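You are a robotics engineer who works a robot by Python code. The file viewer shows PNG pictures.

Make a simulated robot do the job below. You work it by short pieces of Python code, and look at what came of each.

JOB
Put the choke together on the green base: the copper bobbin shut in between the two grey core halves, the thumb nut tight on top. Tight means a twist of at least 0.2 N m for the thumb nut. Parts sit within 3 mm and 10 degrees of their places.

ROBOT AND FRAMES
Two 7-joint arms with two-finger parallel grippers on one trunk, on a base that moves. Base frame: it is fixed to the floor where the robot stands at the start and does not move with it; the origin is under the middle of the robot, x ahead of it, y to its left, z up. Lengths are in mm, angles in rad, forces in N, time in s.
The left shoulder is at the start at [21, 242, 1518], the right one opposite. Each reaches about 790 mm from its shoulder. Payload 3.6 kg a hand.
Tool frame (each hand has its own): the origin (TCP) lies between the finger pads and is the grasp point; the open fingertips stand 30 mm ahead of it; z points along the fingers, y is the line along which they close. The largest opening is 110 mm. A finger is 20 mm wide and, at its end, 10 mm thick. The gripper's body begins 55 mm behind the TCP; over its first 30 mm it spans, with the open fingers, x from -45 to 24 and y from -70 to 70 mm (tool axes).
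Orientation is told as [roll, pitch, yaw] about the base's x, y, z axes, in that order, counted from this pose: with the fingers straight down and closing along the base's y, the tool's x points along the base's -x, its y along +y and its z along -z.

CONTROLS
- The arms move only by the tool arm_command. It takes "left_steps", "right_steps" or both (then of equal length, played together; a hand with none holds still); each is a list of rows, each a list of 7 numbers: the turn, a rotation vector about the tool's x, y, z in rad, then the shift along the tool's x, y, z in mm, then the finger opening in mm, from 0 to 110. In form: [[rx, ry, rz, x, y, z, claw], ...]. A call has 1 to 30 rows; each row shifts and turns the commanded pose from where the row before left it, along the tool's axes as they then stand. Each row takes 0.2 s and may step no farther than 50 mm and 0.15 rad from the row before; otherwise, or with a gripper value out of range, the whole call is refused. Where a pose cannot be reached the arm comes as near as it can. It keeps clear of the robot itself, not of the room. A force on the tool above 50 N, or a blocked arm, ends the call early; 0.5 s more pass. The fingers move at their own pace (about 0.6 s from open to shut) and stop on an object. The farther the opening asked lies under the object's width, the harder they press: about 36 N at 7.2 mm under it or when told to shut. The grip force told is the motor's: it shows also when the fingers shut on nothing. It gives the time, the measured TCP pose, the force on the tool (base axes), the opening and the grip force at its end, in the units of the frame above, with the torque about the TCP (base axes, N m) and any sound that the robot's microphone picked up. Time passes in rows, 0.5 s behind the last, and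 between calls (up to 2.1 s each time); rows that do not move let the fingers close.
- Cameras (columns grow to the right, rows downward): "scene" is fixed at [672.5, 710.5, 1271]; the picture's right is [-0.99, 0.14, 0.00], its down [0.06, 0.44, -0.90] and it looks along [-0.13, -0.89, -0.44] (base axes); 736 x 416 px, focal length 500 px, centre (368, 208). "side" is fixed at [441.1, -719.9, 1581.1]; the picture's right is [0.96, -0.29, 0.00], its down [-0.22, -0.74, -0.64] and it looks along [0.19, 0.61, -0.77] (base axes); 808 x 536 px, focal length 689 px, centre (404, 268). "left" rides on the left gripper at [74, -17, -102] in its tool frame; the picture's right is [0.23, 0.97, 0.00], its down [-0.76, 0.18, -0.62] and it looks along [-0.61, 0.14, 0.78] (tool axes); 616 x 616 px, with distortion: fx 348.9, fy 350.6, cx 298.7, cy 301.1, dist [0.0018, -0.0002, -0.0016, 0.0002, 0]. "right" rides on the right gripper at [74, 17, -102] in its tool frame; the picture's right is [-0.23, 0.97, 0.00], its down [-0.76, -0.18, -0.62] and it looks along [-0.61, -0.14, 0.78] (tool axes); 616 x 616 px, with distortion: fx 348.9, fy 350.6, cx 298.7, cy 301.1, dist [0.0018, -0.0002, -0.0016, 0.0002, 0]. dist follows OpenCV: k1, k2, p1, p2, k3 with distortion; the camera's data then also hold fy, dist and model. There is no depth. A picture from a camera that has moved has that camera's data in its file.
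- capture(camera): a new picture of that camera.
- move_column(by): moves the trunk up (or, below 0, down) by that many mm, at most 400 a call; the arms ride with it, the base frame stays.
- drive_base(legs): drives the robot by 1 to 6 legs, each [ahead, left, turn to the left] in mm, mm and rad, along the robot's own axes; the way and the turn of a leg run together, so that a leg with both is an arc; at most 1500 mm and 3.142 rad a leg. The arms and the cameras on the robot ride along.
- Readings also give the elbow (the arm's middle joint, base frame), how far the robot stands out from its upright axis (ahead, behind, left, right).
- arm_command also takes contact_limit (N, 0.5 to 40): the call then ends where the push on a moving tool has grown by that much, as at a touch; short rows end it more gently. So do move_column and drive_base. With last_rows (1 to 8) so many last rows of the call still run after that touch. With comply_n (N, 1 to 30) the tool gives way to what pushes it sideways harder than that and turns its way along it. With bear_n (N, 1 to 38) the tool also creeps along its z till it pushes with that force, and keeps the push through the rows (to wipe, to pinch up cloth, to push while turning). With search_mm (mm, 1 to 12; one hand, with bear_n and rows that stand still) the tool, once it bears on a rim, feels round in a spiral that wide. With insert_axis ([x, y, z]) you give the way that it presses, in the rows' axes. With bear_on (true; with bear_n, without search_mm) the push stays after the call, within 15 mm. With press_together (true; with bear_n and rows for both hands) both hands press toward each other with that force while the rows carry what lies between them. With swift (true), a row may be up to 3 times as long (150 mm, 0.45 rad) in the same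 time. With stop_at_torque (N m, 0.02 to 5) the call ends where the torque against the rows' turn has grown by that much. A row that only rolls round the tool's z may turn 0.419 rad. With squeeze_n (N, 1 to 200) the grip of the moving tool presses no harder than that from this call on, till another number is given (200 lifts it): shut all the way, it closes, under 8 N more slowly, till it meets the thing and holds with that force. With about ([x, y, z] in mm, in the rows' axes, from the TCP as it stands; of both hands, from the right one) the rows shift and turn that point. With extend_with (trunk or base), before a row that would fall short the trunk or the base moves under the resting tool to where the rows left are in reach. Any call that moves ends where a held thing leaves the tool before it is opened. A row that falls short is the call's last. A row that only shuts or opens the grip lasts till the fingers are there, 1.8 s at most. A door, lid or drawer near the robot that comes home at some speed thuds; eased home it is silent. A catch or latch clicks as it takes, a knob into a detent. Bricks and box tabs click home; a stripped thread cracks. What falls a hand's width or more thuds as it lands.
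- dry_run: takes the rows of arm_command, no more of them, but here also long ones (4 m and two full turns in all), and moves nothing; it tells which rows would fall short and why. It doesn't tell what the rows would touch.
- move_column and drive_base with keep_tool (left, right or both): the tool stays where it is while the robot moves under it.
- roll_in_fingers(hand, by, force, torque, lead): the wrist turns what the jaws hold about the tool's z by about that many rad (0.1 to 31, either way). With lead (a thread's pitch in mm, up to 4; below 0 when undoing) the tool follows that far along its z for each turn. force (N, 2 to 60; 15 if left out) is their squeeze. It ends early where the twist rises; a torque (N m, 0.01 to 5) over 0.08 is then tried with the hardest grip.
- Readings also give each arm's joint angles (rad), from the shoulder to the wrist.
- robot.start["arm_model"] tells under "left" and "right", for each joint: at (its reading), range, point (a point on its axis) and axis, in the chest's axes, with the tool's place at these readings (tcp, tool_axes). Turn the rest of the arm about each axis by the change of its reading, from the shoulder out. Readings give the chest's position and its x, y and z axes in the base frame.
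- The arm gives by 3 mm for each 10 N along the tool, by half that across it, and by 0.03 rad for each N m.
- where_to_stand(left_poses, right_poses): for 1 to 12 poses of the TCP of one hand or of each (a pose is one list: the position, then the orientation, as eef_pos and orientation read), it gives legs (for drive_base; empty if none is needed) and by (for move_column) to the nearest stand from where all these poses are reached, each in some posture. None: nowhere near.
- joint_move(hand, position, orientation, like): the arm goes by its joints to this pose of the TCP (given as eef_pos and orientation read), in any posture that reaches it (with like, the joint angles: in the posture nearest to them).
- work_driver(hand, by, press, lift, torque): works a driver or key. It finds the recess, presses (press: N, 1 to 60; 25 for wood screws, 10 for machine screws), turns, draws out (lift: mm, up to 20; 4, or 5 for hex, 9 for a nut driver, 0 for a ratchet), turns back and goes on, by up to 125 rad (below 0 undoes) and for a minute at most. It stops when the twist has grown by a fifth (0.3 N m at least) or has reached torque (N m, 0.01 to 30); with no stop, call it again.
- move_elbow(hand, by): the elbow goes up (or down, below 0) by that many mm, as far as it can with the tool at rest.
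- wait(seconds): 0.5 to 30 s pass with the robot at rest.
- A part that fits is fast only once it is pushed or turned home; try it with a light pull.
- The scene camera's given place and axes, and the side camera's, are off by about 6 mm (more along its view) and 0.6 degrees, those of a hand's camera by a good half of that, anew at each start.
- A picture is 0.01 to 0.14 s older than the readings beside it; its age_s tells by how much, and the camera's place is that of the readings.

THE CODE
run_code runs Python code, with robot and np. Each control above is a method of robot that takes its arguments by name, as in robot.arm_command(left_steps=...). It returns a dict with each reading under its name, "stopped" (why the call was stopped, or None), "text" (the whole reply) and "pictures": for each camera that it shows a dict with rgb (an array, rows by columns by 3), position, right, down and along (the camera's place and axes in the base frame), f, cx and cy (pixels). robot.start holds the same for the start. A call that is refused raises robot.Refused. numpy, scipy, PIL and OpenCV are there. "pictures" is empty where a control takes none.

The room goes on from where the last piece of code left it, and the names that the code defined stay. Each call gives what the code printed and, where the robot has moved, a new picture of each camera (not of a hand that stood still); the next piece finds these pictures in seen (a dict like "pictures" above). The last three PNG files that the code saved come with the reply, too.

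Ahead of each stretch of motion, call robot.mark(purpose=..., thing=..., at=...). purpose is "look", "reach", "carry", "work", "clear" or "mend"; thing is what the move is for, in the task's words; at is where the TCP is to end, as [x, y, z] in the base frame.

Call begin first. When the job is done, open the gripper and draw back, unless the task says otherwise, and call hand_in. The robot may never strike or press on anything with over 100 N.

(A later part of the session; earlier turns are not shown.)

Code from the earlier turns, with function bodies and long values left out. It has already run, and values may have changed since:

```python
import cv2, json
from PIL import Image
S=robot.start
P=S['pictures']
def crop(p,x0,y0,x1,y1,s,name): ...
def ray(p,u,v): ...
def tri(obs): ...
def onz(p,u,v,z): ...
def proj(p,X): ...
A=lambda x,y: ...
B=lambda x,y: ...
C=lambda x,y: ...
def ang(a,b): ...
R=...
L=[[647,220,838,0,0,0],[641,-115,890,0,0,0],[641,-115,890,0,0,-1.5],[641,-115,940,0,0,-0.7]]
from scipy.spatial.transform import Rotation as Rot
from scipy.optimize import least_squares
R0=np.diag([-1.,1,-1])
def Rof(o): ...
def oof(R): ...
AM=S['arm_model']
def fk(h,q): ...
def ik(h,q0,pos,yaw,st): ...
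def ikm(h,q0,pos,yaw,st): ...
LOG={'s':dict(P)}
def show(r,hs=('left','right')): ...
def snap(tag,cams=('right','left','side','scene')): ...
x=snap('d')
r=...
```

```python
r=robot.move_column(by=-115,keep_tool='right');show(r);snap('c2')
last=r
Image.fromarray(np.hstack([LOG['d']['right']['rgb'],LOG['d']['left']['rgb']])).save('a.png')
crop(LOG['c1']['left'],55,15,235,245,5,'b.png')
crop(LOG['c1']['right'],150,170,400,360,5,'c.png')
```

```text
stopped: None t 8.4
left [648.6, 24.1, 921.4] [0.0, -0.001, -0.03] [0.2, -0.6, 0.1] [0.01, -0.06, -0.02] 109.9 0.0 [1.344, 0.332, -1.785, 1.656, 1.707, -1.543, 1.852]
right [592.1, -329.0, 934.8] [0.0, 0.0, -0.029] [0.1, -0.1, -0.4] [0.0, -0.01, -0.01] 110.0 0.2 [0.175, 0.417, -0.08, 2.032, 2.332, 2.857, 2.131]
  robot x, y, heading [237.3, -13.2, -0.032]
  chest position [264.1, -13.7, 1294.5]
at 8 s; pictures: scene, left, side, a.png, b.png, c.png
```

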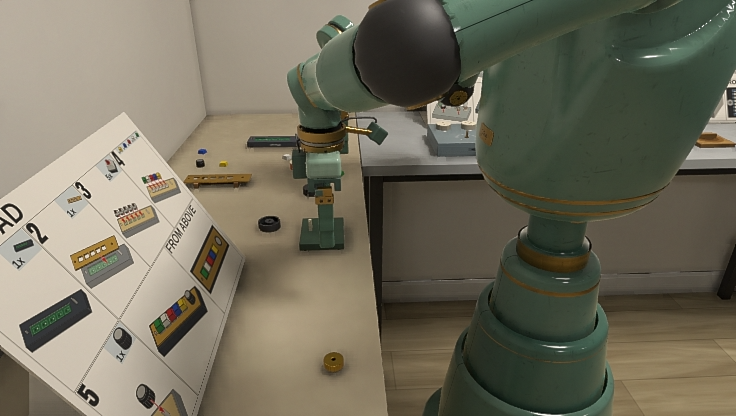

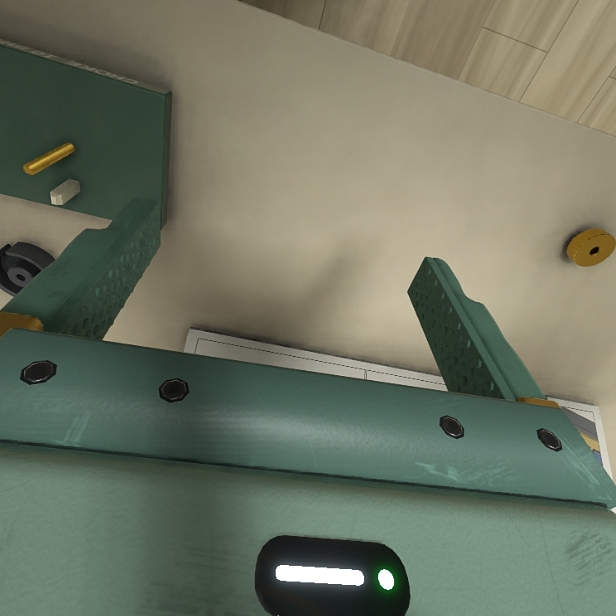

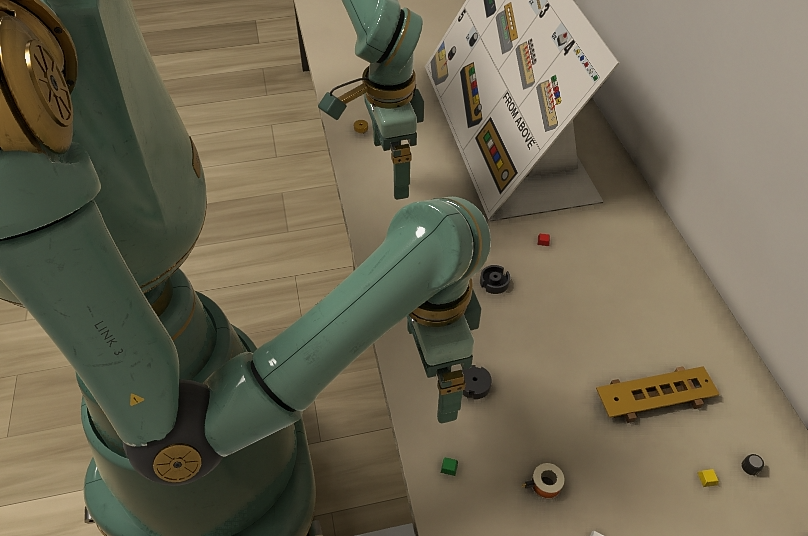

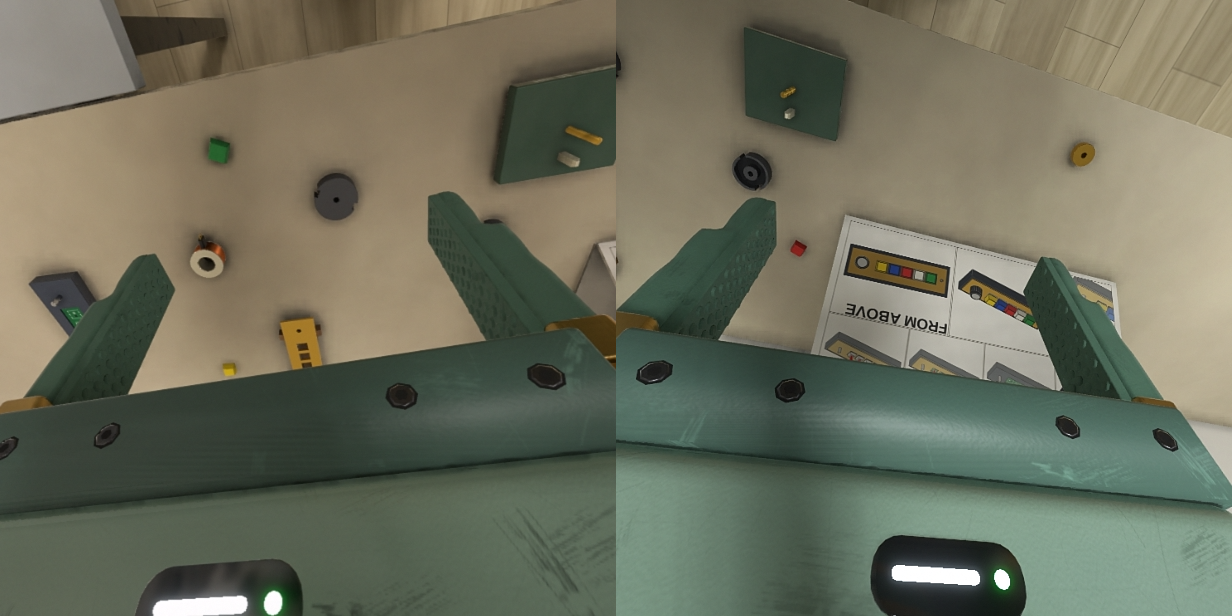

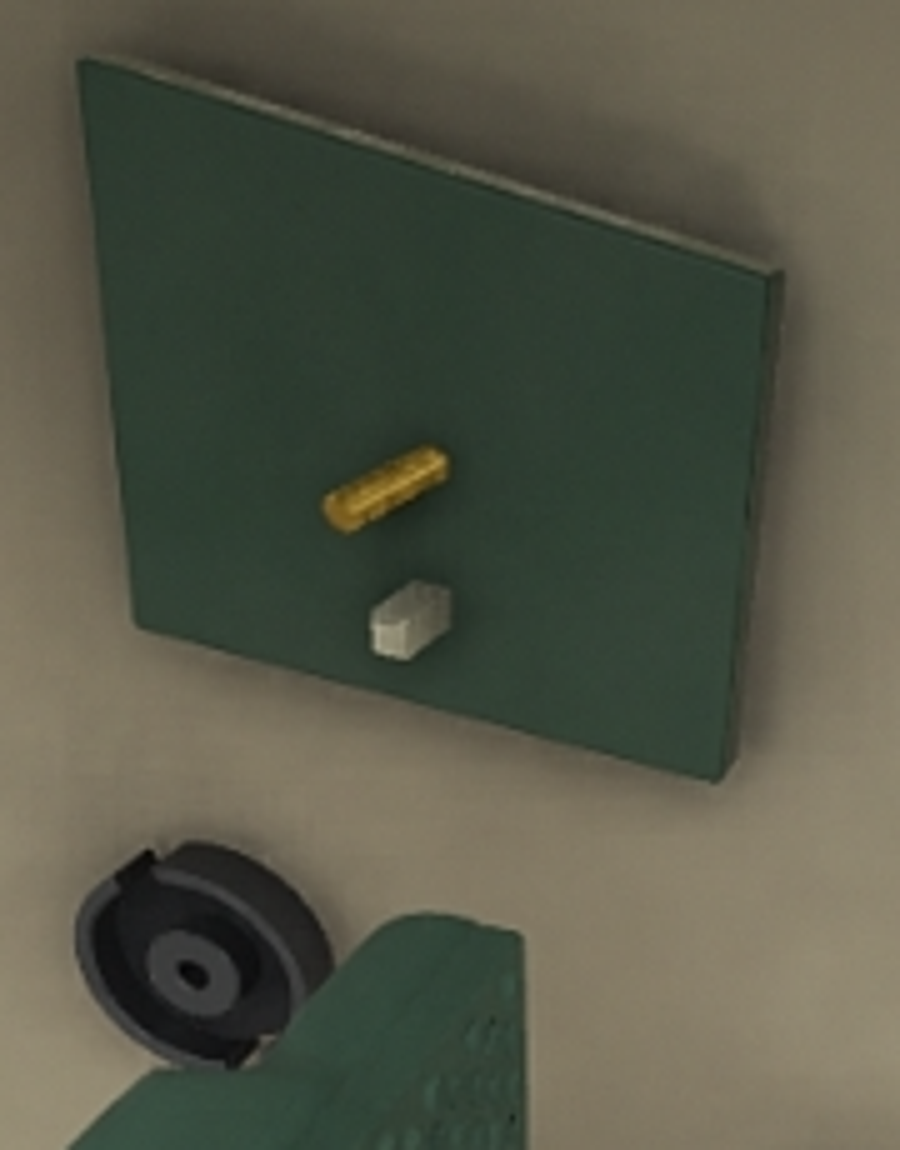

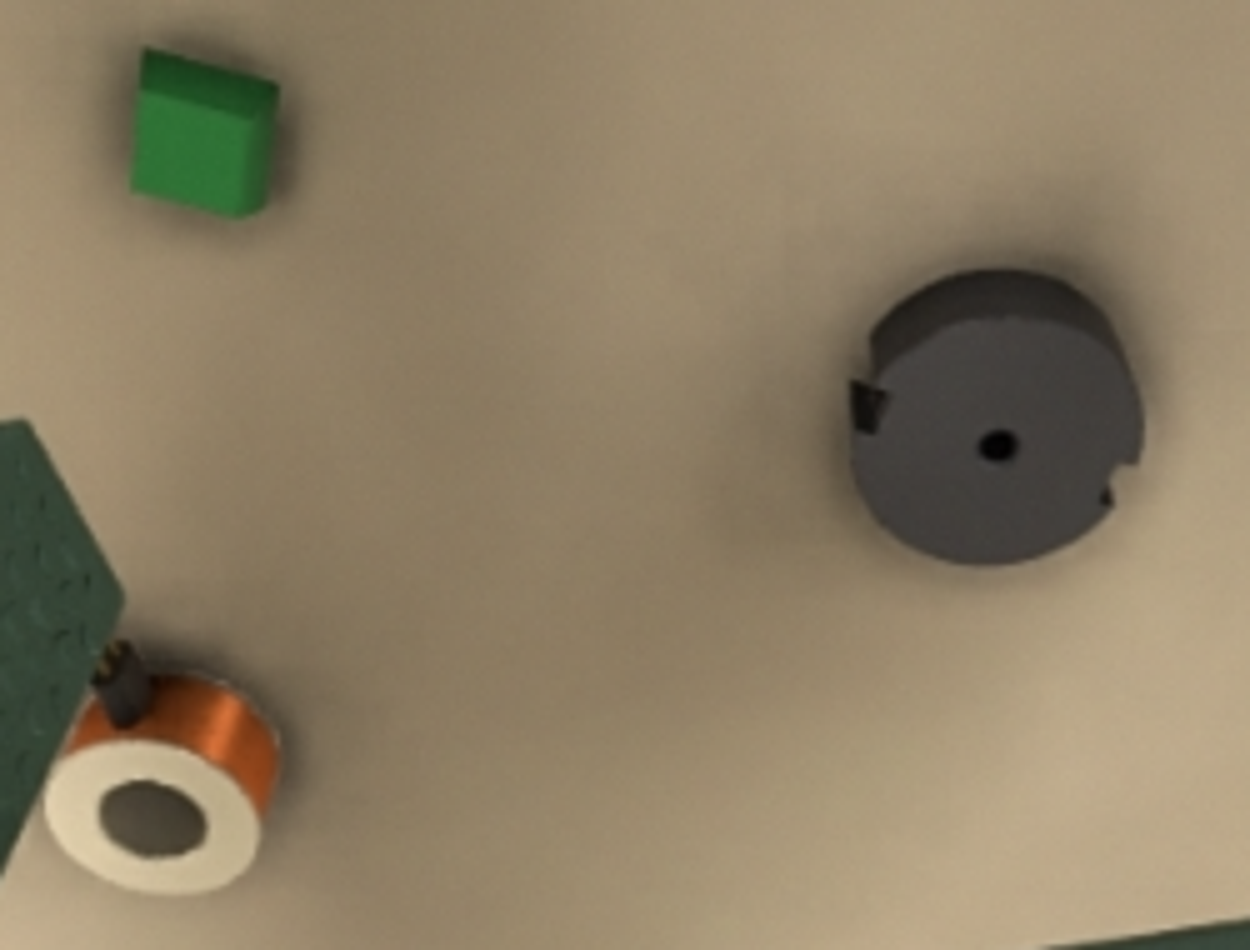

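```python
from PIL import ImageDraw
PT=dict(studtop=[641.6,-115.1,859.6],studbot=[641.4,-115.9,820.4],keytop=[663,-116.7,843.6],low=[740.5,-169,820.3],up=[651.7,-317.5,821.4],bob=[684.1,-465.6,827.9],
 c1=[606.1,-62.7,820],c2=[684.4,-69.3,820],c3=[676.3,-167.4,820],c4=[598.2,-160.9,820],nut=[647,220.6,816.7])
OBS=[ # tag,cam,name,u,v
('s','left','studtop',148.5,283.5),('s','left','up',7.3,247.7),('s','left','low',124.8,313.6),('s','left','nut',373.5,308),('s','left','c2',189.5,296.7),('s','left','c1',196,254.5),
('s','right','up',343.5,357),
('d','left','studtop',167.5,94.5),('d','left','low',134.7,173.7),('d','left','nut',468,155.5),('d','left','c1',128.5,27),('d','left','c2',220,141),('d','left','c3',129.5,116),('d','left','c4',128.5,27),
('c1','left','studtop',123,117.7),('c1','left','low',93.7,210),('c1','left','nut',513,188.5),('c1','left','c1',209,70),('c1','left','c2',198.8,171.7),('c1','left','c3',82,140.5),('c1','left','c4',70.7,26.5),
('c2','left','studtop',28,170),('c2','left','low',21,277.5),('c2','left','nut',594.5,250.5),('c2','left','c1',166,94),
('d','right','studtop',598,141),('d','right','up',336.5,200),('d','right','bob',206,264),('d','right','c3',499,184),('d','right','c4',516,86),
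('c1','right','up',349.6,259.1),('c1','right','bob',180.6,333.7),('c1','right','c3',571,240)]
OBS=[list(o) for o in OBS]
for o in OBS:
    if o[:3]==['d','left','c1']: o[3:]=[229.5,59]
def montage(obs,name,hw=14,s=8,cols=6):
    n=len(obs);W=2*hw*s;M=Image.new('RGB',(cols*W,((n+cols-1)//cols)*W))
    for i,(t,c,nm,u,v) in enumerate(obs):
        im=Image.fromarray(LOG[t][c]['rgb']).point(lambda a:int(255*(a/255)**0.7)).transform((W,W),Image.AFFINE,(1/s,0,u-hw,0,1/s,v-hw),Image.BICUBIC)
        d=ImageDraw.Draw(im);m=W/2
        for a,b in((-30,-6),(6,30)): d.line([m+a,m,m+b,m],fill='red');d.line([m,m+a,m,m+b],fill='red')
        d.text((2,2),f'{i} {t} {c} {nm}',fill='cyan');M.paste(im,((i%cols)*W,(i//cols)*W))
    M.save(name)
montage(OBS[:18],'a.png');montage(OBS[18:],'b.png')
crop(LOG['c2']['left'],10,130,100,215,12,'c.png')
```

```text
at 8 s; pictures: a.png, b.png, c.png
```

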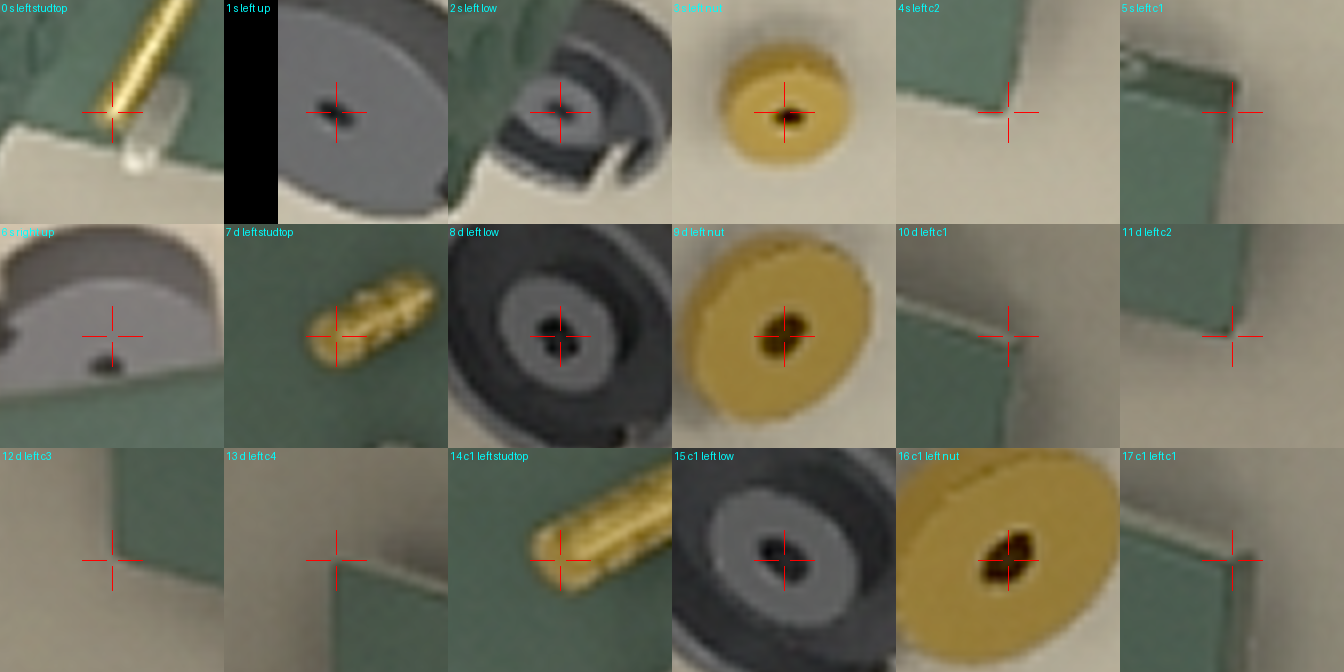

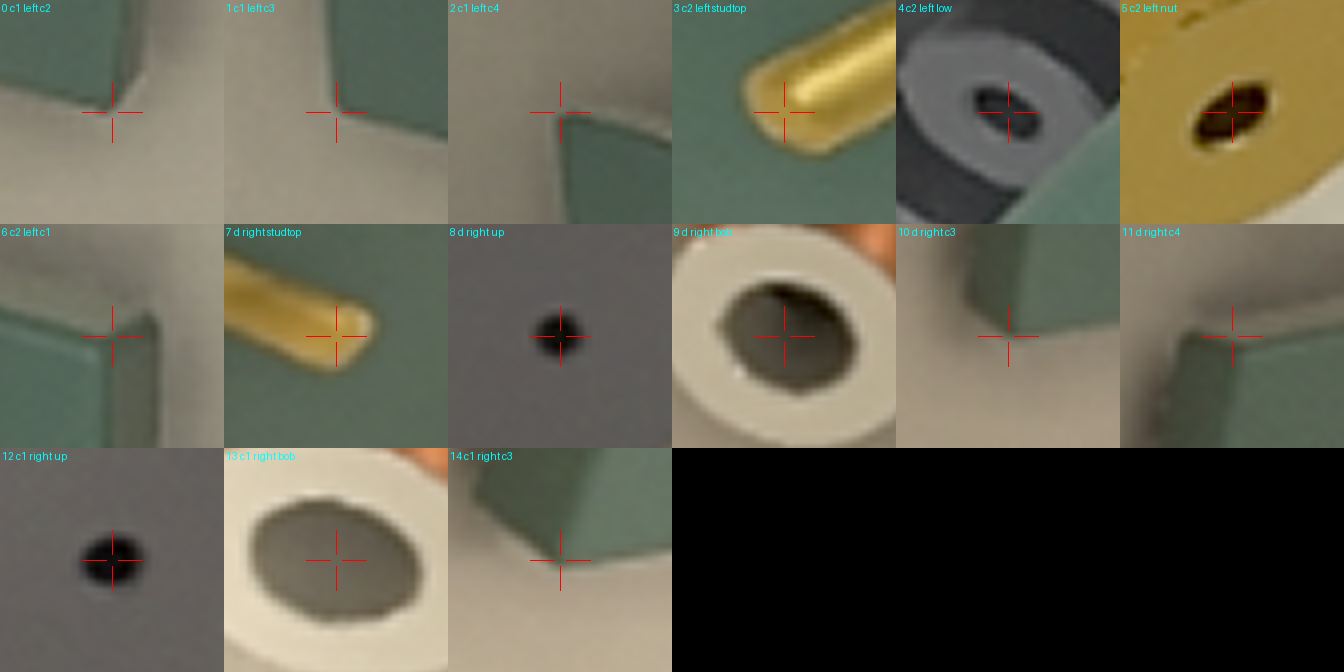

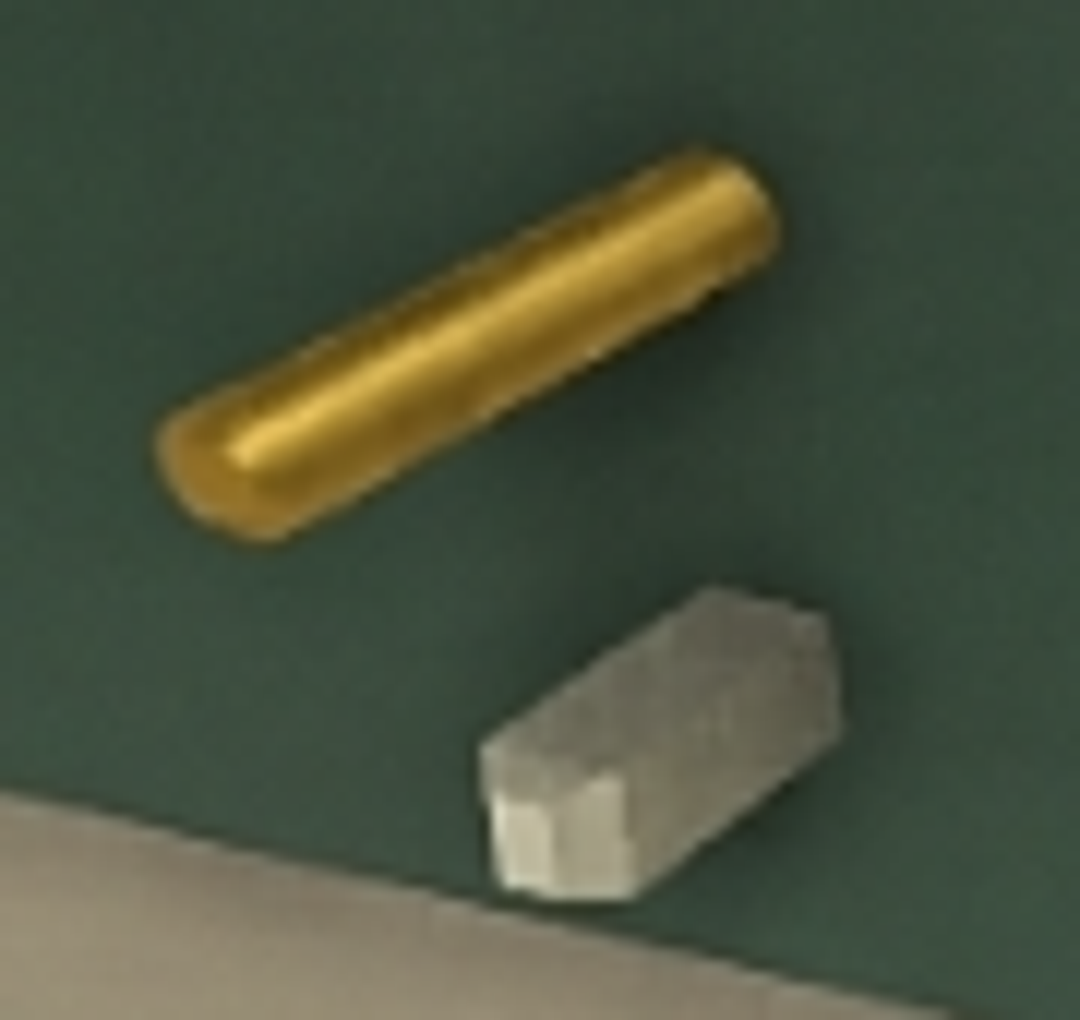

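```python
cor={0:(0,0.6),3:(0.5,0.4),4:(-0.3,0.3),5:(-0.8,-0.2),6:(-0.8,3.8),7:(-.2,.1),8:(-.3,-.2),9:(-.1,-.3),10:(0,1),11:(-.2,.3),12:(.4,-.5),13:(0,.2),14:(.3,-.1),17:(-.2,.3),20:(0,.4),21:(0.1,-.2),23:(0,.4),24:(-.8,1.3),25:(.8,0),26:(-.3,-.1),27:(.5,0),29:(.8,1),30:(0,.1),32:(-.2,1.2)}
for i,(a,b) in cor.items(): OBS[i][3]+=a;OBS[i][4]+=b
def add(t,c,nm,u,v): OBS.append([t,c,nm,u,v])
for nm,o in dict(studtop=[A(337,182),C(653,572)],low=[A(877,394),C(236,646)],up=[B(268,174),C(581,376)],bob=[B(712,766),C(455,173)],
 c1=[A(98,170),C(833,828)],c2=[A(456,107),C(476,833)],c3=[A(577,458),C(503,627)],c4=[A(197,527),C(826,620)],nut=[(0,340+293/14,105+268/14),(0,310+329/14,340+266/14)]).items():
    add('s','side',nm,*o[0][1:]);add('s','scene',nm,*o[1][1:])
CAL={c:np.zeros(6) for c in('left','right','side','scene')}
def cal(p,c,x=None):
    x=CAL[c] if x is None else x
    Rm=np.array([p['right'],p['down'],p['along']]).T
    R2=Rm@Rot.from_rotvec(x[3:]).as_matrix();q=dict(p);q['position']=p['position']+Rm@x[:3];q['right'],q['down'],q['along']=R2.T
    return q
def cam(t,c): return cal(LOG[t][c],c)
# nominal camera in tool frame
TC={}
for h in('left','right'):
    Rt=Rof(S[h+'_orientation']);p=P[h];q=dict(p);q['position']=Rt.T@(p['position']-np.array(S[h+'_eef_pos']))
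    for k in('right','down','along'): q[k]=Rt.T@p[k]
    TC[h]=q;print(h,q['position'],q['right'],q['down'],q['along'])
TOBS=[]
def BA(verbose=True):
    names=sorted({o[2] for o in OBS});cs=list(CAL)
    x0=np.r_[np.concatenate([CAL[c] for c in cs]),np.concatenate([PT[n] for n in names])]
    def f(x):
        cx={c:x[6*i:6*i+6] for i,c in enumerate(cs)};pts={n:x[24+3*i:27+3*i] for i,n in enumerate(names)};r=[];cc={}
        for t,c,n,u,v in OBS:
            if (t,c) not in cc: cc[t,c]=cal(LOG[t][c],c,cx[c])
            r+=list((proj(cc[t,c],pts[n])[0]-[u,v])/(0.8 if n[0]=='c' else 0.45))
        for h,X,u,v,s in TOBS: r+=list((proj(cal(TC[h],h,cx[h]),X)[0]-[u,v])/s)
        for c in cs:
            k=1 if c in('left','right') else 2
            r+=list(cx[c][:3]/(2.5*k))+list(cx[c][3:]/(0.005*k))
        return np.array(r)
    s=least_squares(f,x0,x_scale='jac',loss='soft_l1',f_scale=2);sg=np.sqrt(np.diag(np.linalg.inv(s.jac.T@s.jac)))
    for i,c in enumerate(cs): CAL[c]=s.x[6*i:6*i+6];print(c,CAL[c][:3],np.degrees(CAL[c][3:]),sg[6*i:6*i+3])
    for i,n in enumerate(names): PT[n]=s.x[24+3*i:27+3*i];print(n,PT[n],sg[24+3*i:27+3*i])
    r=f(s.x);print('rms',np.sqrt((r**2).mean()))
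    for i,o in enumerate(OBS+TOBS):
        if np.abs(r[2*i:2*i+2]).max()>1.8: print(o,r[2*i:2*i+2])
BA()
def overlay(p,curves,box,s,name=None,gam=0.75,rgb=None):
    x0,y0,x1,y1=box
    im=Image.fromarray(p['rgb'] if rgb is None else rgb).point(lambda a:int(255*(a/255)**gam)).transform((int((x1-x0)*s),int((y1-y0)*s)),Image.AFFINE,(1/s,0,x0,0,1/s,y0),Image.BICUBIC);d=ImageDraw.Draw(im)
    for c in curves:
        uv=(proj(p,c)-[x0,y0])*s
        if len(uv)>20:
            for u,v in uv: d.ellipse([u-1,v-1,u+1,v+1],fill='red')
        elif len(uv)>1: d.line([tuple(a) for a in uv],fill='red')
        else: u,v=uv[0];d.line([u-5,v,u+5,v],fill='red');d.line([u,v-5,u,v+5],fill='red')
    if name: im.save(name)
    return im
def fing(w): return [np.array([[10,s*w/2,-30],[10,s*w/2,30],[-10,s*w/2,30],[-10,s*w/2,-30]]) for s in(1,-1)]+[np.array([[10,s*w/2,30],[10,s*(w/2+10),30]]) for s in(1,-1)]
def hcat(ims,name):
    M=Image.new('RGB',(sum(i.width for i in ims),max(i.height for i in ims)));x=0
    for i in ims: M.paste(i,(x,0));x+=i.width
    M.save(name)
p=cal(TC['right'],'right');hcat([overlay(p,fing(110),b,6,rgb=LOG['c1']['right']['rgb']) for b in((80,240,190,370),(415,180,525,310))],'a.png')
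p=cal(TC['left'],'left');hcat([overlay(p,fing(110),b,6,rgb=LOG['c1']['left']['rgb']) for b in((65,185,175,315),(395,245,505,375))],'b.png')
```

```text
left [  74.2   -16.5  -101.94] [0.23 0.97 0.  ] [-0.76  0.18 -0.62] [-0.61  0.14  0.78]
right [  73.88   16.07 -101.9 ] [-0.23  0.97 -0.  ] [-0.76 -0.18 -0.62] [-0.61 -0.14  0.78]
left [-1.75 -1.42 -1.21] [ 0.01 -0.17  0.08] [1.94 1.84 1.81]
right [-1.21  1.34  1.19] [-0.26  0.57  0.  ] [1.86 1.84 1.82]
side [-3.78 -9.36  6.12] [-0.08  0.36 -0.04] [4.05 4.6  3.53]
scene [-0.73  3.28 -5.4 ] [-0.04 -0.62 -0.18] [3.32 3.58 4.26]
bob [ 694.6  -455.74  825.34] [1.94 1.95 2.24]
c1 [614.87 -54.42 819.42] [1.84 1.91 2.13]
c2 [692.76 -59.78 820.15] [1.91 1.94 2.16]
c3 [ 685.57 -157.45  821.38] [1.83 1.87 1.97]
c4 [ 607.24 -151.51  820.01] [1.8  1.89 2.03]
low [ 749.83 -158.92  819.99] [1.85 1.87 1.97]
nut [653.66 228.52 815.26] [1.93 1.97 2.03]
studtop [ 650.   -105.71  859.76] [1.79 1.86 1.87]
up [ 661.34 -308.03  821.52] [1.85 1.83 2.02]
rms 0.9193194421486531
['d', 'left', 'nut', 467.9, 155.2] [-2.38 -0.25]
['c1', 'left', 'studtop', 123.3, 117.60000000000001] [-2.23  2.81]
['c1', 'left', 'low', 93.7, 210] [-1.7   2.32]
['c1', 'left', 'nut', 513, 188.5] [-0.28  4.03]
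['d', 'right', 'bob', 206.5, 264] [2.32 0.2 ]
at 8 s; pictures: a.png, b.png
```

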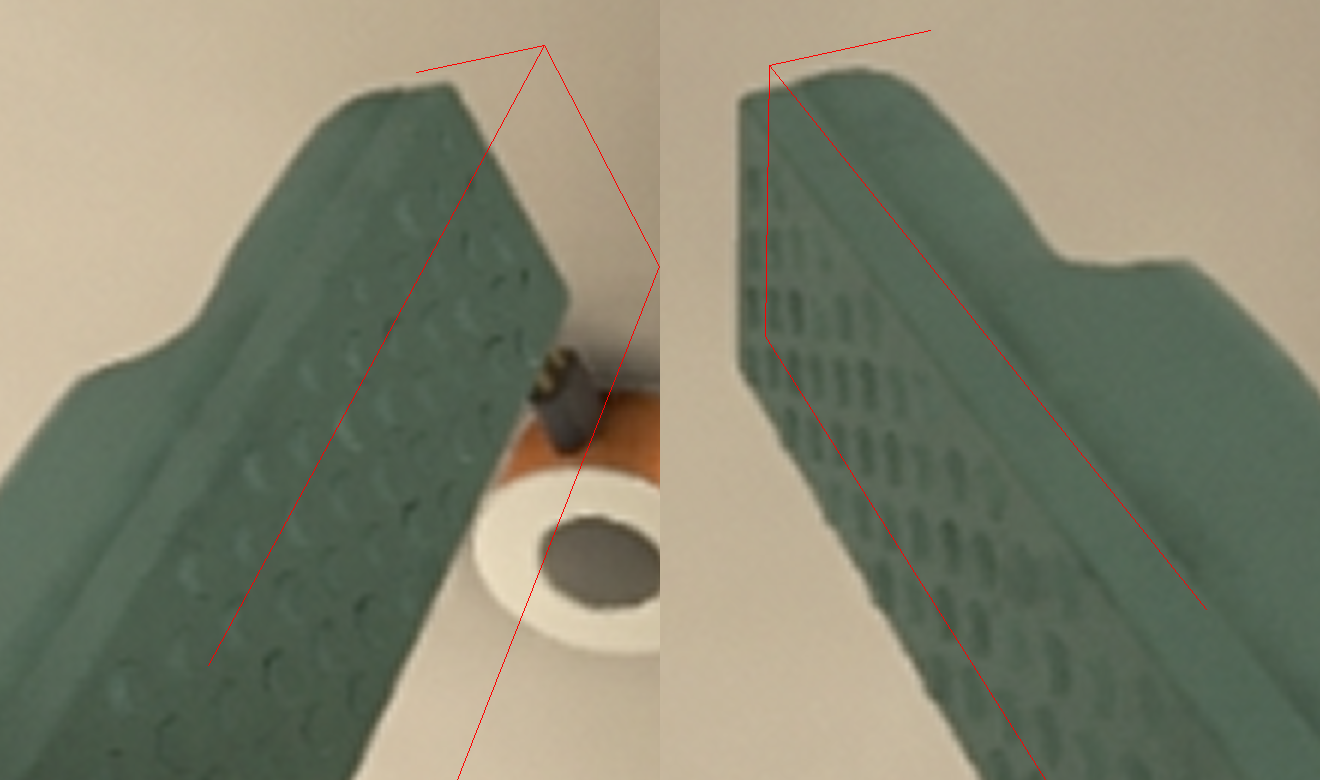

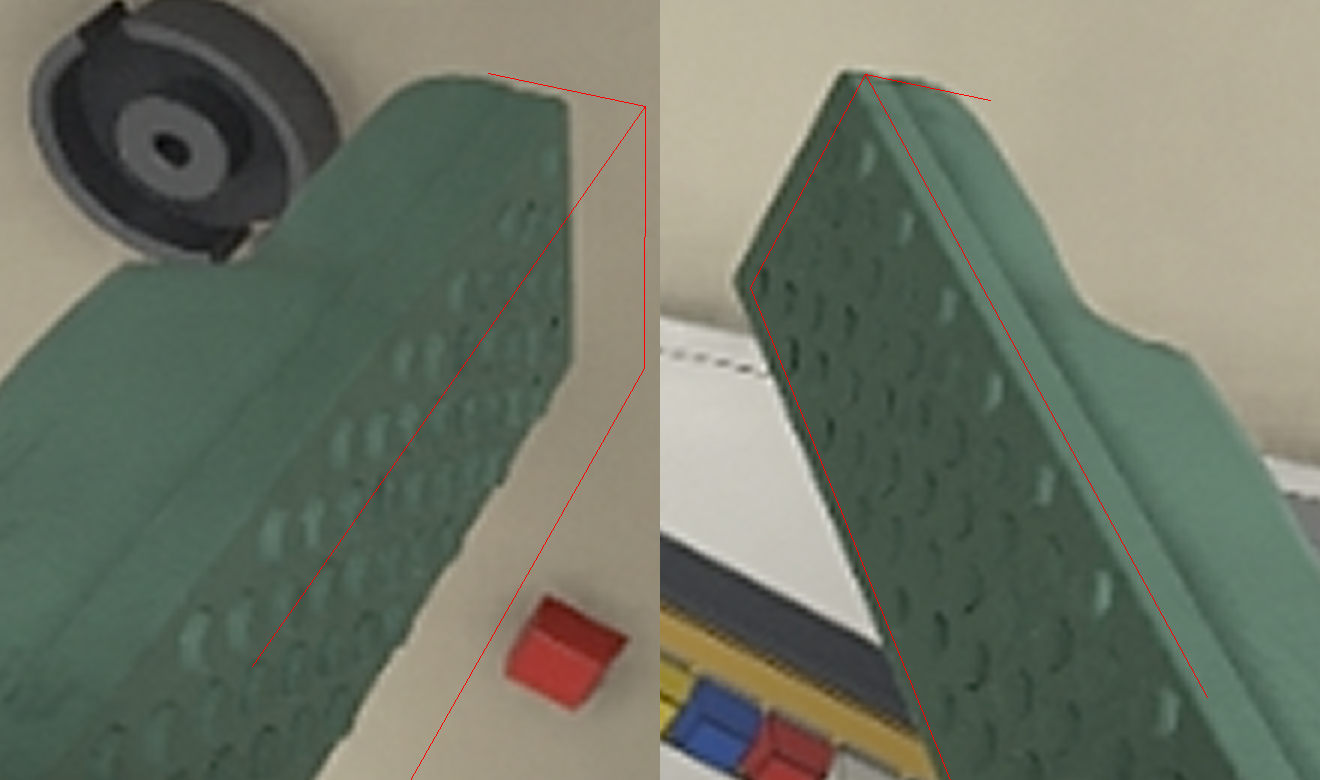

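```python
FO=[('right',1,-1,80+452/6,240+80/6),('right',-1,-1,80+571/6,240+298/6),('right',1,1,415+78/6,180+97/6),('right',-1,1,415+78/6,180+368/6),
('left',1,-1,65+569/6,185+101/6),('left',-1,-1,65+573/6,185+362/6),('left',1,1,395+182/6,245+70/6),('left',-1,1,395+72/6,245+280/6)]
from scipy import ndimage as ndi
SO=[]
for h,pts in (('right',[(None,0,0,0),(0,-1,107,435),(0,1,401.5,395.5),(1,1,546.5,376.5)]),('left',[(1,-1,38,372),(0,-1,173.5,390),(0,1,452,427),(1,1,549.5,439.5)])):
    im=np.mean([LOG[t][h]['rgb'].astype(float) for t in('s','d','c1','c2')],0)
    for k,s,u,v in pts:
        if k is None: continue
        x0,y0=int(u)-26,int(v)-20;w=im[y0:y0+40,x0:x0+52];g=w[...,1];bg=np.median(np.c_[g[:,:3],g[:,-3:]],1)[:,None]
        m=ndi.binary_fill_holes(ndi.binary_closing(g<0.6*bg,iterations=2));l,_=ndi.label(m);m=l==l[20,26];cy,cx=ndi.center_of_mass(m)
        SO.append((h,k,s,x0+cx+.5,y0+cy+.5));print(SO[-1],m.sum())
G=np.array([10,56,30,24,22,-65,24,45,-65.]);DP={}
def cam(t,c): return cal(LOG[t][c],c,CAL[c]+DP.get((t,c),0))
def BA(verbose=True):
    global G
    names=sorted({o[2] for o in OBS});cs=list(CAL);vs=sorted({(o[0],o[1]) for o in OBS if o[1] in('left','right')})
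    n1=24+3*len(names);n2=n1+9
    x0=np.r_[np.concatenate([CAL[c] for c in cs]),np.concatenate([PT[n] for n in names]),G,np.concatenate([DP.get(v,np.zeros(6)) for v in vs])]
    def f(x):
        cx={c:x[6*i:6*i+6] for i,c in enumerate(cs)};pts={n:x[24+3*i:27+3*i] for i,n in enumerate(names)};r=[];cc={};g=x[n1:n2];dp={v:x[n2+6*i:n2+6*i+6] for i,v in enumerate(vs)}
        for t,c,n,u,v in OBS:
            if (t,c) not in cc: cc[t,c]=cal(LOG[t][c],c,cx[c]+dp.get((t,c),0))
            r+=list((proj(cc[t,c],pts[n])[0]-[u,v])/(0.7 if n[0]=='c' else 0.4))
        tc={h:cal(TC[h],h,cx[h]) for h in TC}
        for h,a,b,u,v in FO: r+=list((proj(tc[h],[a*g[0],b*g[1],g[2]])[0]-[u,v])/0.6)
        for h,k,b,u,v in SO: r+=list((proj(tc[h],g[3+3*k:6+3*k]*[1,b,1])[0]-[u,v])/1.0)
        for h,X,u,v,s in TOBS: r+=list((proj(tc[h],X)[0]-[u,v])/s)
        for c in cs:
            k=1 if c in('left','right') else 2
            r+=list(cx[c][:3]/(2.5*k))+list(cx[c][3:]/(0.005*k))
        r+=list((g-[10,56,30,24,22,-65,24,45,-65])/[.3,1.5,1,3,10,10,3,10,10])
        for v in vs: r+=list(dp[v]/[.3,.3,.3,.001,.001,.001])
        return np.array(r)
    s=least_squares(f,x0,x_scale='jac',loss='soft_l1',f_scale=2);sg=np.sqrt(np.diag(np.linalg.inv(s.jac.T@s.jac)))
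    for i,c in enumerate(cs): CAL[c]=s.x[6*i:6*i+6];print(c,CAL[c][:3],np.degrees(CAL[c][3:]),sg[6*i:6*i+3])
    for i,n in enumerate(names): PT[n]=s.x[24+3*i:27+3*i];print(n,PT[n],sg[24+3*i:27+3*i])
    G=s.x[n1:n2];print('G',G)
    for i,v in enumerate(vs):
        DP[v]=s.x[n2+6*i:n2+6*i+6]
        if verbose: print(v,DP[v][:3],DP[v][3:]*1000)
    r=f(s.x);print('rms',np.sqrt((r**2).mean()))
    for i,o in enumerate(OBS+FO+SO+TOBS):
        if np.abs(r[2*i:2*i+2]).max()>1.8: print(o,r[2*i:2*i+2])
TC['left']['position']=np.array([74,-16.7,-102.]);TC['right']['position']=np.array([74,16.7,-102.])
BA()
for t in('d','c1','c2'): print(t,LOG[t]['left']['position'],LOG[t]['right']['position'])
print(seen['left']['position'],robot.capture(camera='right').keys())
```

```text
('right', 0, -1, np.float64(108.28321678321679), np.float64(436.4020979020979)) 286
('right', 0, 1, np.float64(401.7618296529968), np.float64(396.1498422712934)) 634
('right', 1, 1, np.float64(546.4829842931937), np.float64(376.57068062827227)) 764
('left', 1, -1, np.float64(38.56811145510836), np.float64(372.41795665634675)) 646
('left', 0, -1, np.float64(173.904973357016), np.float64(390.4626998223801)) 563
('left', 0, 1, np.float64(451.94615384615383), np.float64(427.1333333333333)) 390
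('left', 1, 1, np.float64(549.4705882352941), np.float64(440.1058823529412)) 340
left [ 1.18 -0.82 -1.6 ] [ 0.02 -0.03  0.37] [0.25 0.61 1.57]
right [ 3.31 -1.12  2.62] [-0.33  0.37 -0.19] [0.34 0.62 1.52]
side [-2.53 -4.93  7.48] [ 0.26  0.22 -0.05] [3.75 3.73 3.2 ]
scene [ 0.74  3.71 -5.3 ] [-0.21 -0.7  -0.2 ] [2.9  3.26 3.97]
bob [ 695.26 -453.01  822.55] [1.25 0.93 1.99]
c1 [614.44 -50.44 817.75] [0.98 0.49 1.86]
c2 [692.86 -56.06 818.89] [1.11 0.58 1.87]
c3 [ 685.49 -154.53  818.88] [1.04 0.5  1.71]
c4 [ 606.98 -148.36  818.14] [0.97 0.49 1.76]
low [ 749.82 -155.64  818.  ] [1.12 0.54 1.72]
nut [653.32 233.12 816.48] [1.07 0.81 1.71]
studtop [ 649.75 -102.52  857.74] [0.95 0.4  1.61]
up [ 661.53 -304.81  818.6 ] [1.09 0.47 1.84]
G [  9.9   56.77  29.62  24.36  25.48 -66.22  24.36  46.49 -66.23]
('c1', 'left') [-0.22  0.6  -0.25] [-1.39 -0.58 -0.14]
('c1', 'right') [-0.3  -0.01 -0.06] [ 0.   -0.92 -0.18]
('c2', 'left') [ 0.64 -0.32  0.06] [0.49 1.26 0.07]
('d', 'left') [-0.23 -0.09  0.17] [ 0.24 -0.98 -0.55]
('d', 'right') [ 0.28  0.05 -0.06] [-0.08  1.42  0.44]
('s', 'left') [-0.02 -0.01  0.11] [0.05 0.3  0.13]
('s', 'right') [-0.07 -0.06  0.02] [ 0.32 -0.38  0.02]
rms 0.5706975632342047
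d [ 573.    10.7 1248.2] [ 519.5 -310.4 1143.4]
c1 [ 573.3   10.  1136.2] [ 521.2 -309.8 1034.8]
c2 [ 575.1    8.4 1023.4] [ 521.1 -309.5 1034.5]
[ 575.1    8.4 1023.4] dict_keys(['stopped', 'text', 'taken', 'pictures'])
at 8 s; pictures: none, as the robot has not moved
```

```python
def toolfromcam(p,h):
    Rc=np.array([p['right'],p['down'],p['along']]).T;Rt=np.array([TC[h]['right'],TC[h]['down'],TC[h]['along']]).T
    R=Rc@np.linalg.inv(Rt);return p['position']-R@TC[h]['position'],R
for t in('s','d','c1','c2'):
    for h in('left','right'):
        a,b=toolfromcam(LOG[t][h],h);print(t,h,a,oof(b)*1000,LOG[t][h]['age_s'])
r=robot.wait(seconds=0.5);show(r);snap('c3',('left','right'))
for h in('left','right'):
    a,b=toolfromcam(LOG['c3'][h],h);print(h,a,oof(b)*1000)
    g=[cv2.cvtColor(LOG[t][h]['rgb'],cv2.COLOR_RGB2GRAY).astype(np.float32)[20:215,0:200] if h=='left' else cv2.cvtColor(LOG[t][h]['rgb'],cv2.COLOR_RGB2GRAY).astype(np.float32)[200:310,290:410] for t in('c1','c2','c3')]
    print(cv2.phaseCorrelate(g[0],g[1]),cv2.phaseCorrelate(g[1],g[2]))
```

```text
s left [ 407.9    50.3  1144.34] [1. 1. 0.] 0.074
s right [ 364.62 -303.83 1041.8 ] [-0.  0.  1.] 0.089
d left [ 647.34   25.25 1146.13] [  1.93   1.54 -31.59] 0.103
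d right [ 592.9  -329.41 1041.38] [ -0.75   0.59 -30.22] 0.085
c1 left [ 647.76   24.57 1034.22] [  1.23   0.12 -30.39] 0.101
c1 right [ 594.67 -328.68  932.8 ] [ -0.45   0.16 -29.  ] 0.083
c2 left [649.47  22.98 921.36] [  1.87   1.17 -31.2 ] 0.089
c2 right [ 594.56 -328.39  932.49] [ -0.71   0.39 -28.68] 0.103
stopped: None t 8.9
left [648.5, 24.0, 921.0] [0.0, -0.001, -0.03] [-0.6, -0.3, 0.6] [0.03, -0.01, 0.0] 109.9 0.1 [1.344, 0.332, -1.785, 1.655, 1.707, -1.543, 1.852]
right [593.3, -330.6, 932.7] [0.0, 0.0, -0.029] [-0.1, 0.9, -0.6] [-0.03, 0.01, 0.0] 110.0 0.0 [0.173, 0.415, -0.079, 2.032, 2.332, 2.857, 2.131]
  robot x, y, heading [237.3, -13.2, -0.032]
  chest position [264.1, -13.8, 1294.5]
left [649.43  22.88 920.93] [  1.96   1.51 -31.24]
((-78.08845897058146, 57.87513342918676), 0.129947818338871) ((-0.13527164694616545, 0.6450600755875087), 0.976113224029541)
right [ 592.49 -328.57  933.28] [ -1.26   0.81 -29.16]
((-0.547005268927002, 0.2950633602290864), 0.9263062432077196) ((0.12145076409193933, 1.1749172694067411), 0.9224287581443786)
at 9 s; pictures: scene, side
```

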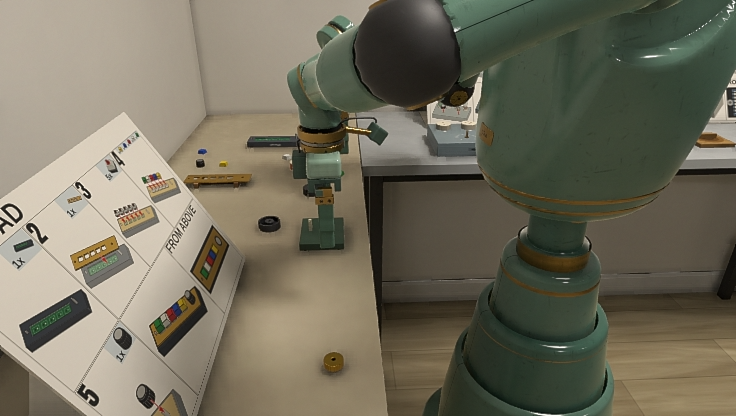

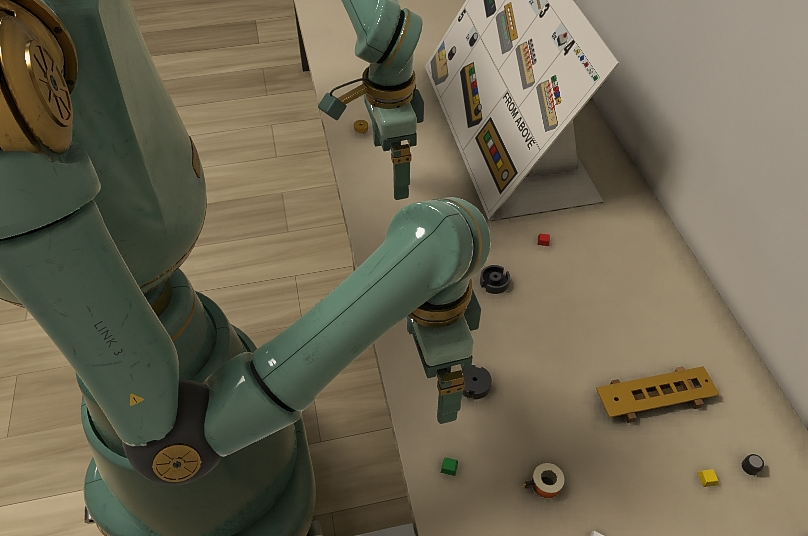

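```python
import inspect
PSIG=np.array([1,1,1,.001,.001,.001])
def BA(verbose=True):
    global G
    names=sorted({o[2] for o in OBS});cs=list(CAL);vs=sorted({(o[0],o[1]) for o in OBS if o[1] in('left','right')})
    n1=24+3*len(names);n2=n1+9
    x0=np.r_[np.concatenate([CAL[c] for c in cs]),np.concatenate([PT[n] for n in names]),G,np.concatenate([DP.get(v,np.zeros(6)) for v in vs])]
    def f(x):
        cx={c:x[6*i:6*i+6] for i,c in enumerate(cs)};pts={n:x[24+3*i:27+3*i] for i,n in enumerate(names)};r=[];cc={};g=x[n1:n2];dp={v:x[n2+6*i:n2+6*i+6] for i,v in enumerate(vs)}
        for t,c,n,u,v in OBS:
            if (t,c) not in cc: cc[t,c]=cal(LOG[t][c],c,cx[c]+dp.get((t,c),0))
            r+=list((proj(cc[t,c],pts[n])[0]-[u,v])/(0.7 if n[0]=='c' else 0.35))
        tc={h:cal(TC[h],h,cx[h]) for h in TC}
        for h,a,b,u,v in FO: r+=list((proj(tc[h],[a*g[0],b*g[1],g[2]])[0]-[u,v])/0.6)
        for h,k,b,u,v in SO: r+=list((proj(tc[h],g[3+3*k:6+3*k]*[1,b,1])[0]-[u,v])/1.0)
        for h,X,u,v,s in TOBS: r+=list((proj(tc[h],X)[0]-[u,v])/s)
        for c in cs:
            k=1 if c in('left','right') else 2
            r+=list(cx[c][:3]/(2.5*k))+list(cx[c][3:]/(0.005*k))
        r+=list((g-[10,56.75,30,24,22,-65,24,45,-65])/[.3,.5,.5,3,10,10,3,10,10])
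        r+=[(pts['c1'][2]-pts[k][2])/.1 for k in('c2','c3','c4')]+[(pts['low'][2]-pts['up'][2])/.3]
        for v in vs: r+=list(dp[v]/PSIG)
        return np.array(r)
    s=least_squares(f,x0,x_scale='jac',loss='soft_l1',f_scale=2);sg=np.sqrt(np.diag(np.linalg.inv(s.jac.T@s.jac)))
    for i,c in enumerate(cs): CAL[c]=s.x[6*i:6*i+6];print(c,CAL[c][:3],np.degrees(CAL[c][3:]),sg[6*i:6*i+3])
    for i,n in enumerate(names): PT[n]=s.x[24+3*i:27+3*i];print(n,PT[n],sg[24+3*i:27+3*i])
    G=s.x[n1:n2];print('G',G)
    for i,v in enumerate(vs):
        DP[v]=s.x[n2+6*i:n2+6*i+6]
        if verbose: print(v,DP[v][:3],DP[v][3:]*1000)
    r=f(s.x);print('rms',np.sqrt((r**2).mean()))
    for i,o in enumerate(OBS+FO+SO+TOBS):
        if np.abs(r[2*i:2*i+2]).max()>1.8: print(o,r[2*i:2*i+2])
BA()
def rect(p,c,hw=30,s=10,gam=0.6,yaw=0,grid=True):
    # top view: up = +x (turned by yaw), left = +y
    n=int(2*hw*s);a=hw-(np.arange(n)+.5)/s;X,Y=np.meshgrid(a,a,indexing='ij');cs,sn=np.cos(yaw),np.sin(yaw)
    uv=proj(p,np.stack([c[0]+cs*X.ravel()-sn*Y.ravel(),c[1]+sn*X.ravel()+cs*Y.ravel(),np.full(n*n,c[2])],1))-.5
    im=cv2.remap(p['rgb'],uv[:,0].reshape(n,n).astype(np.float32),uv[:,1].reshape(n,n).astype(np.float32),cv2.INTER_CUBIC)
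    im=Image.fromarray(im).point(lambda a:int(255*(a/255)**gam));d=ImageDraw.Draw(im)
    if grid:
        for i in range(-int(hw//5),int(hw//5)+1):
            for j in range(-int(hw//5),int(hw//5)+1):
                u,v=n/2+i*5*s,n/2+j*5*s;d.ellipse([u-1,v-1,u+1,v+1],fill='red' if i*j==0 else 'cyan')
    return im
hcat([rect(cam('d','left'),PT['low']),rect(cam('c1','left'),PT['low'])],'a.png')
hcat([rect(cam('c1','right'),PT['up']),rect(cam('c1','right'),PT['bob'])],'b.png')
hcat([rect(cam('c2','left'),[*PT['studtop'][:2],PT['c1'][2]]),rect(cam('c2','left'),PT['nut'])],'c.png')
```

```text
left [ 0.86 -0.67 -1.6 ] [0.13 0.08 0.42] [0.29 0.49 1.1 ]
right [ 3.7  -0.97  2.69] [-0.21  0.25 -0.25] [0.37 0.5  1.07]
side [-1.68 -3.92  4.4 ] [ 0.28  0.15 -0.03] [3.56 3.55 3.17]
scene [ 1.2   3.41 -4.73] [-0.26 -0.72 -0.32] [2.76 3.13 3.94]
bob [ 695.35 -454.23  821.22] [1.19 1.15 1.72]
c1 [613.94 -50.   817.59] [0.92 0.61 1.46]
c2 [692.79 -55.91 817.6 ] [1.07 0.71 1.46]
c3 [ 685.33 -154.5   817.6 ] [1.03 0.67 1.46]
c4 [ 606.64 -148.32  817.59] [0.93 0.65 1.46]
low [ 749.78 -155.54  816.85] [1.12 0.66 1.53]
nut [652.69 233.59 816.61] [1.05 1.09 1.53]
studtop [ 649.57 -102.38  856.9 ] [0.89 0.58 1.38]
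up [ 661.62 -305.2   816.86] [1.01 0.7  1.55]
G [  9.9   56.88  29.92  23.65  25.8  -65.77  23.78  46.96 -65.85]
('c1', 'left') [-0.26  1.35 -0.52] [-0.32 -0.07  0.23]
('c1', 'right') [-1.02 -0.3  -0.41] [ 0.06 -0.28 -0.1 ]
('c2', 'left') [ 1.52 -0.61  0.01] [ 0.05  0.15 -0.32]
('d', 'left') [-1.06 -0.26  1.04] [ 0.12 -0.13 -0.37]
('d', 'right') [ 0.65  0.27 -0.49] [-0.01  0.37  0.2 ]
('s', 'left') [-0.31  0.29  0.34] [-0.14  0.12  0.26]
('s', 'right') [-0.3  -0.42  0.11] [ 0.21 -0.15 -0.  ]
rms 0.4393826988513193
at 9 s; pictures: a.png, b.png, c.png
```

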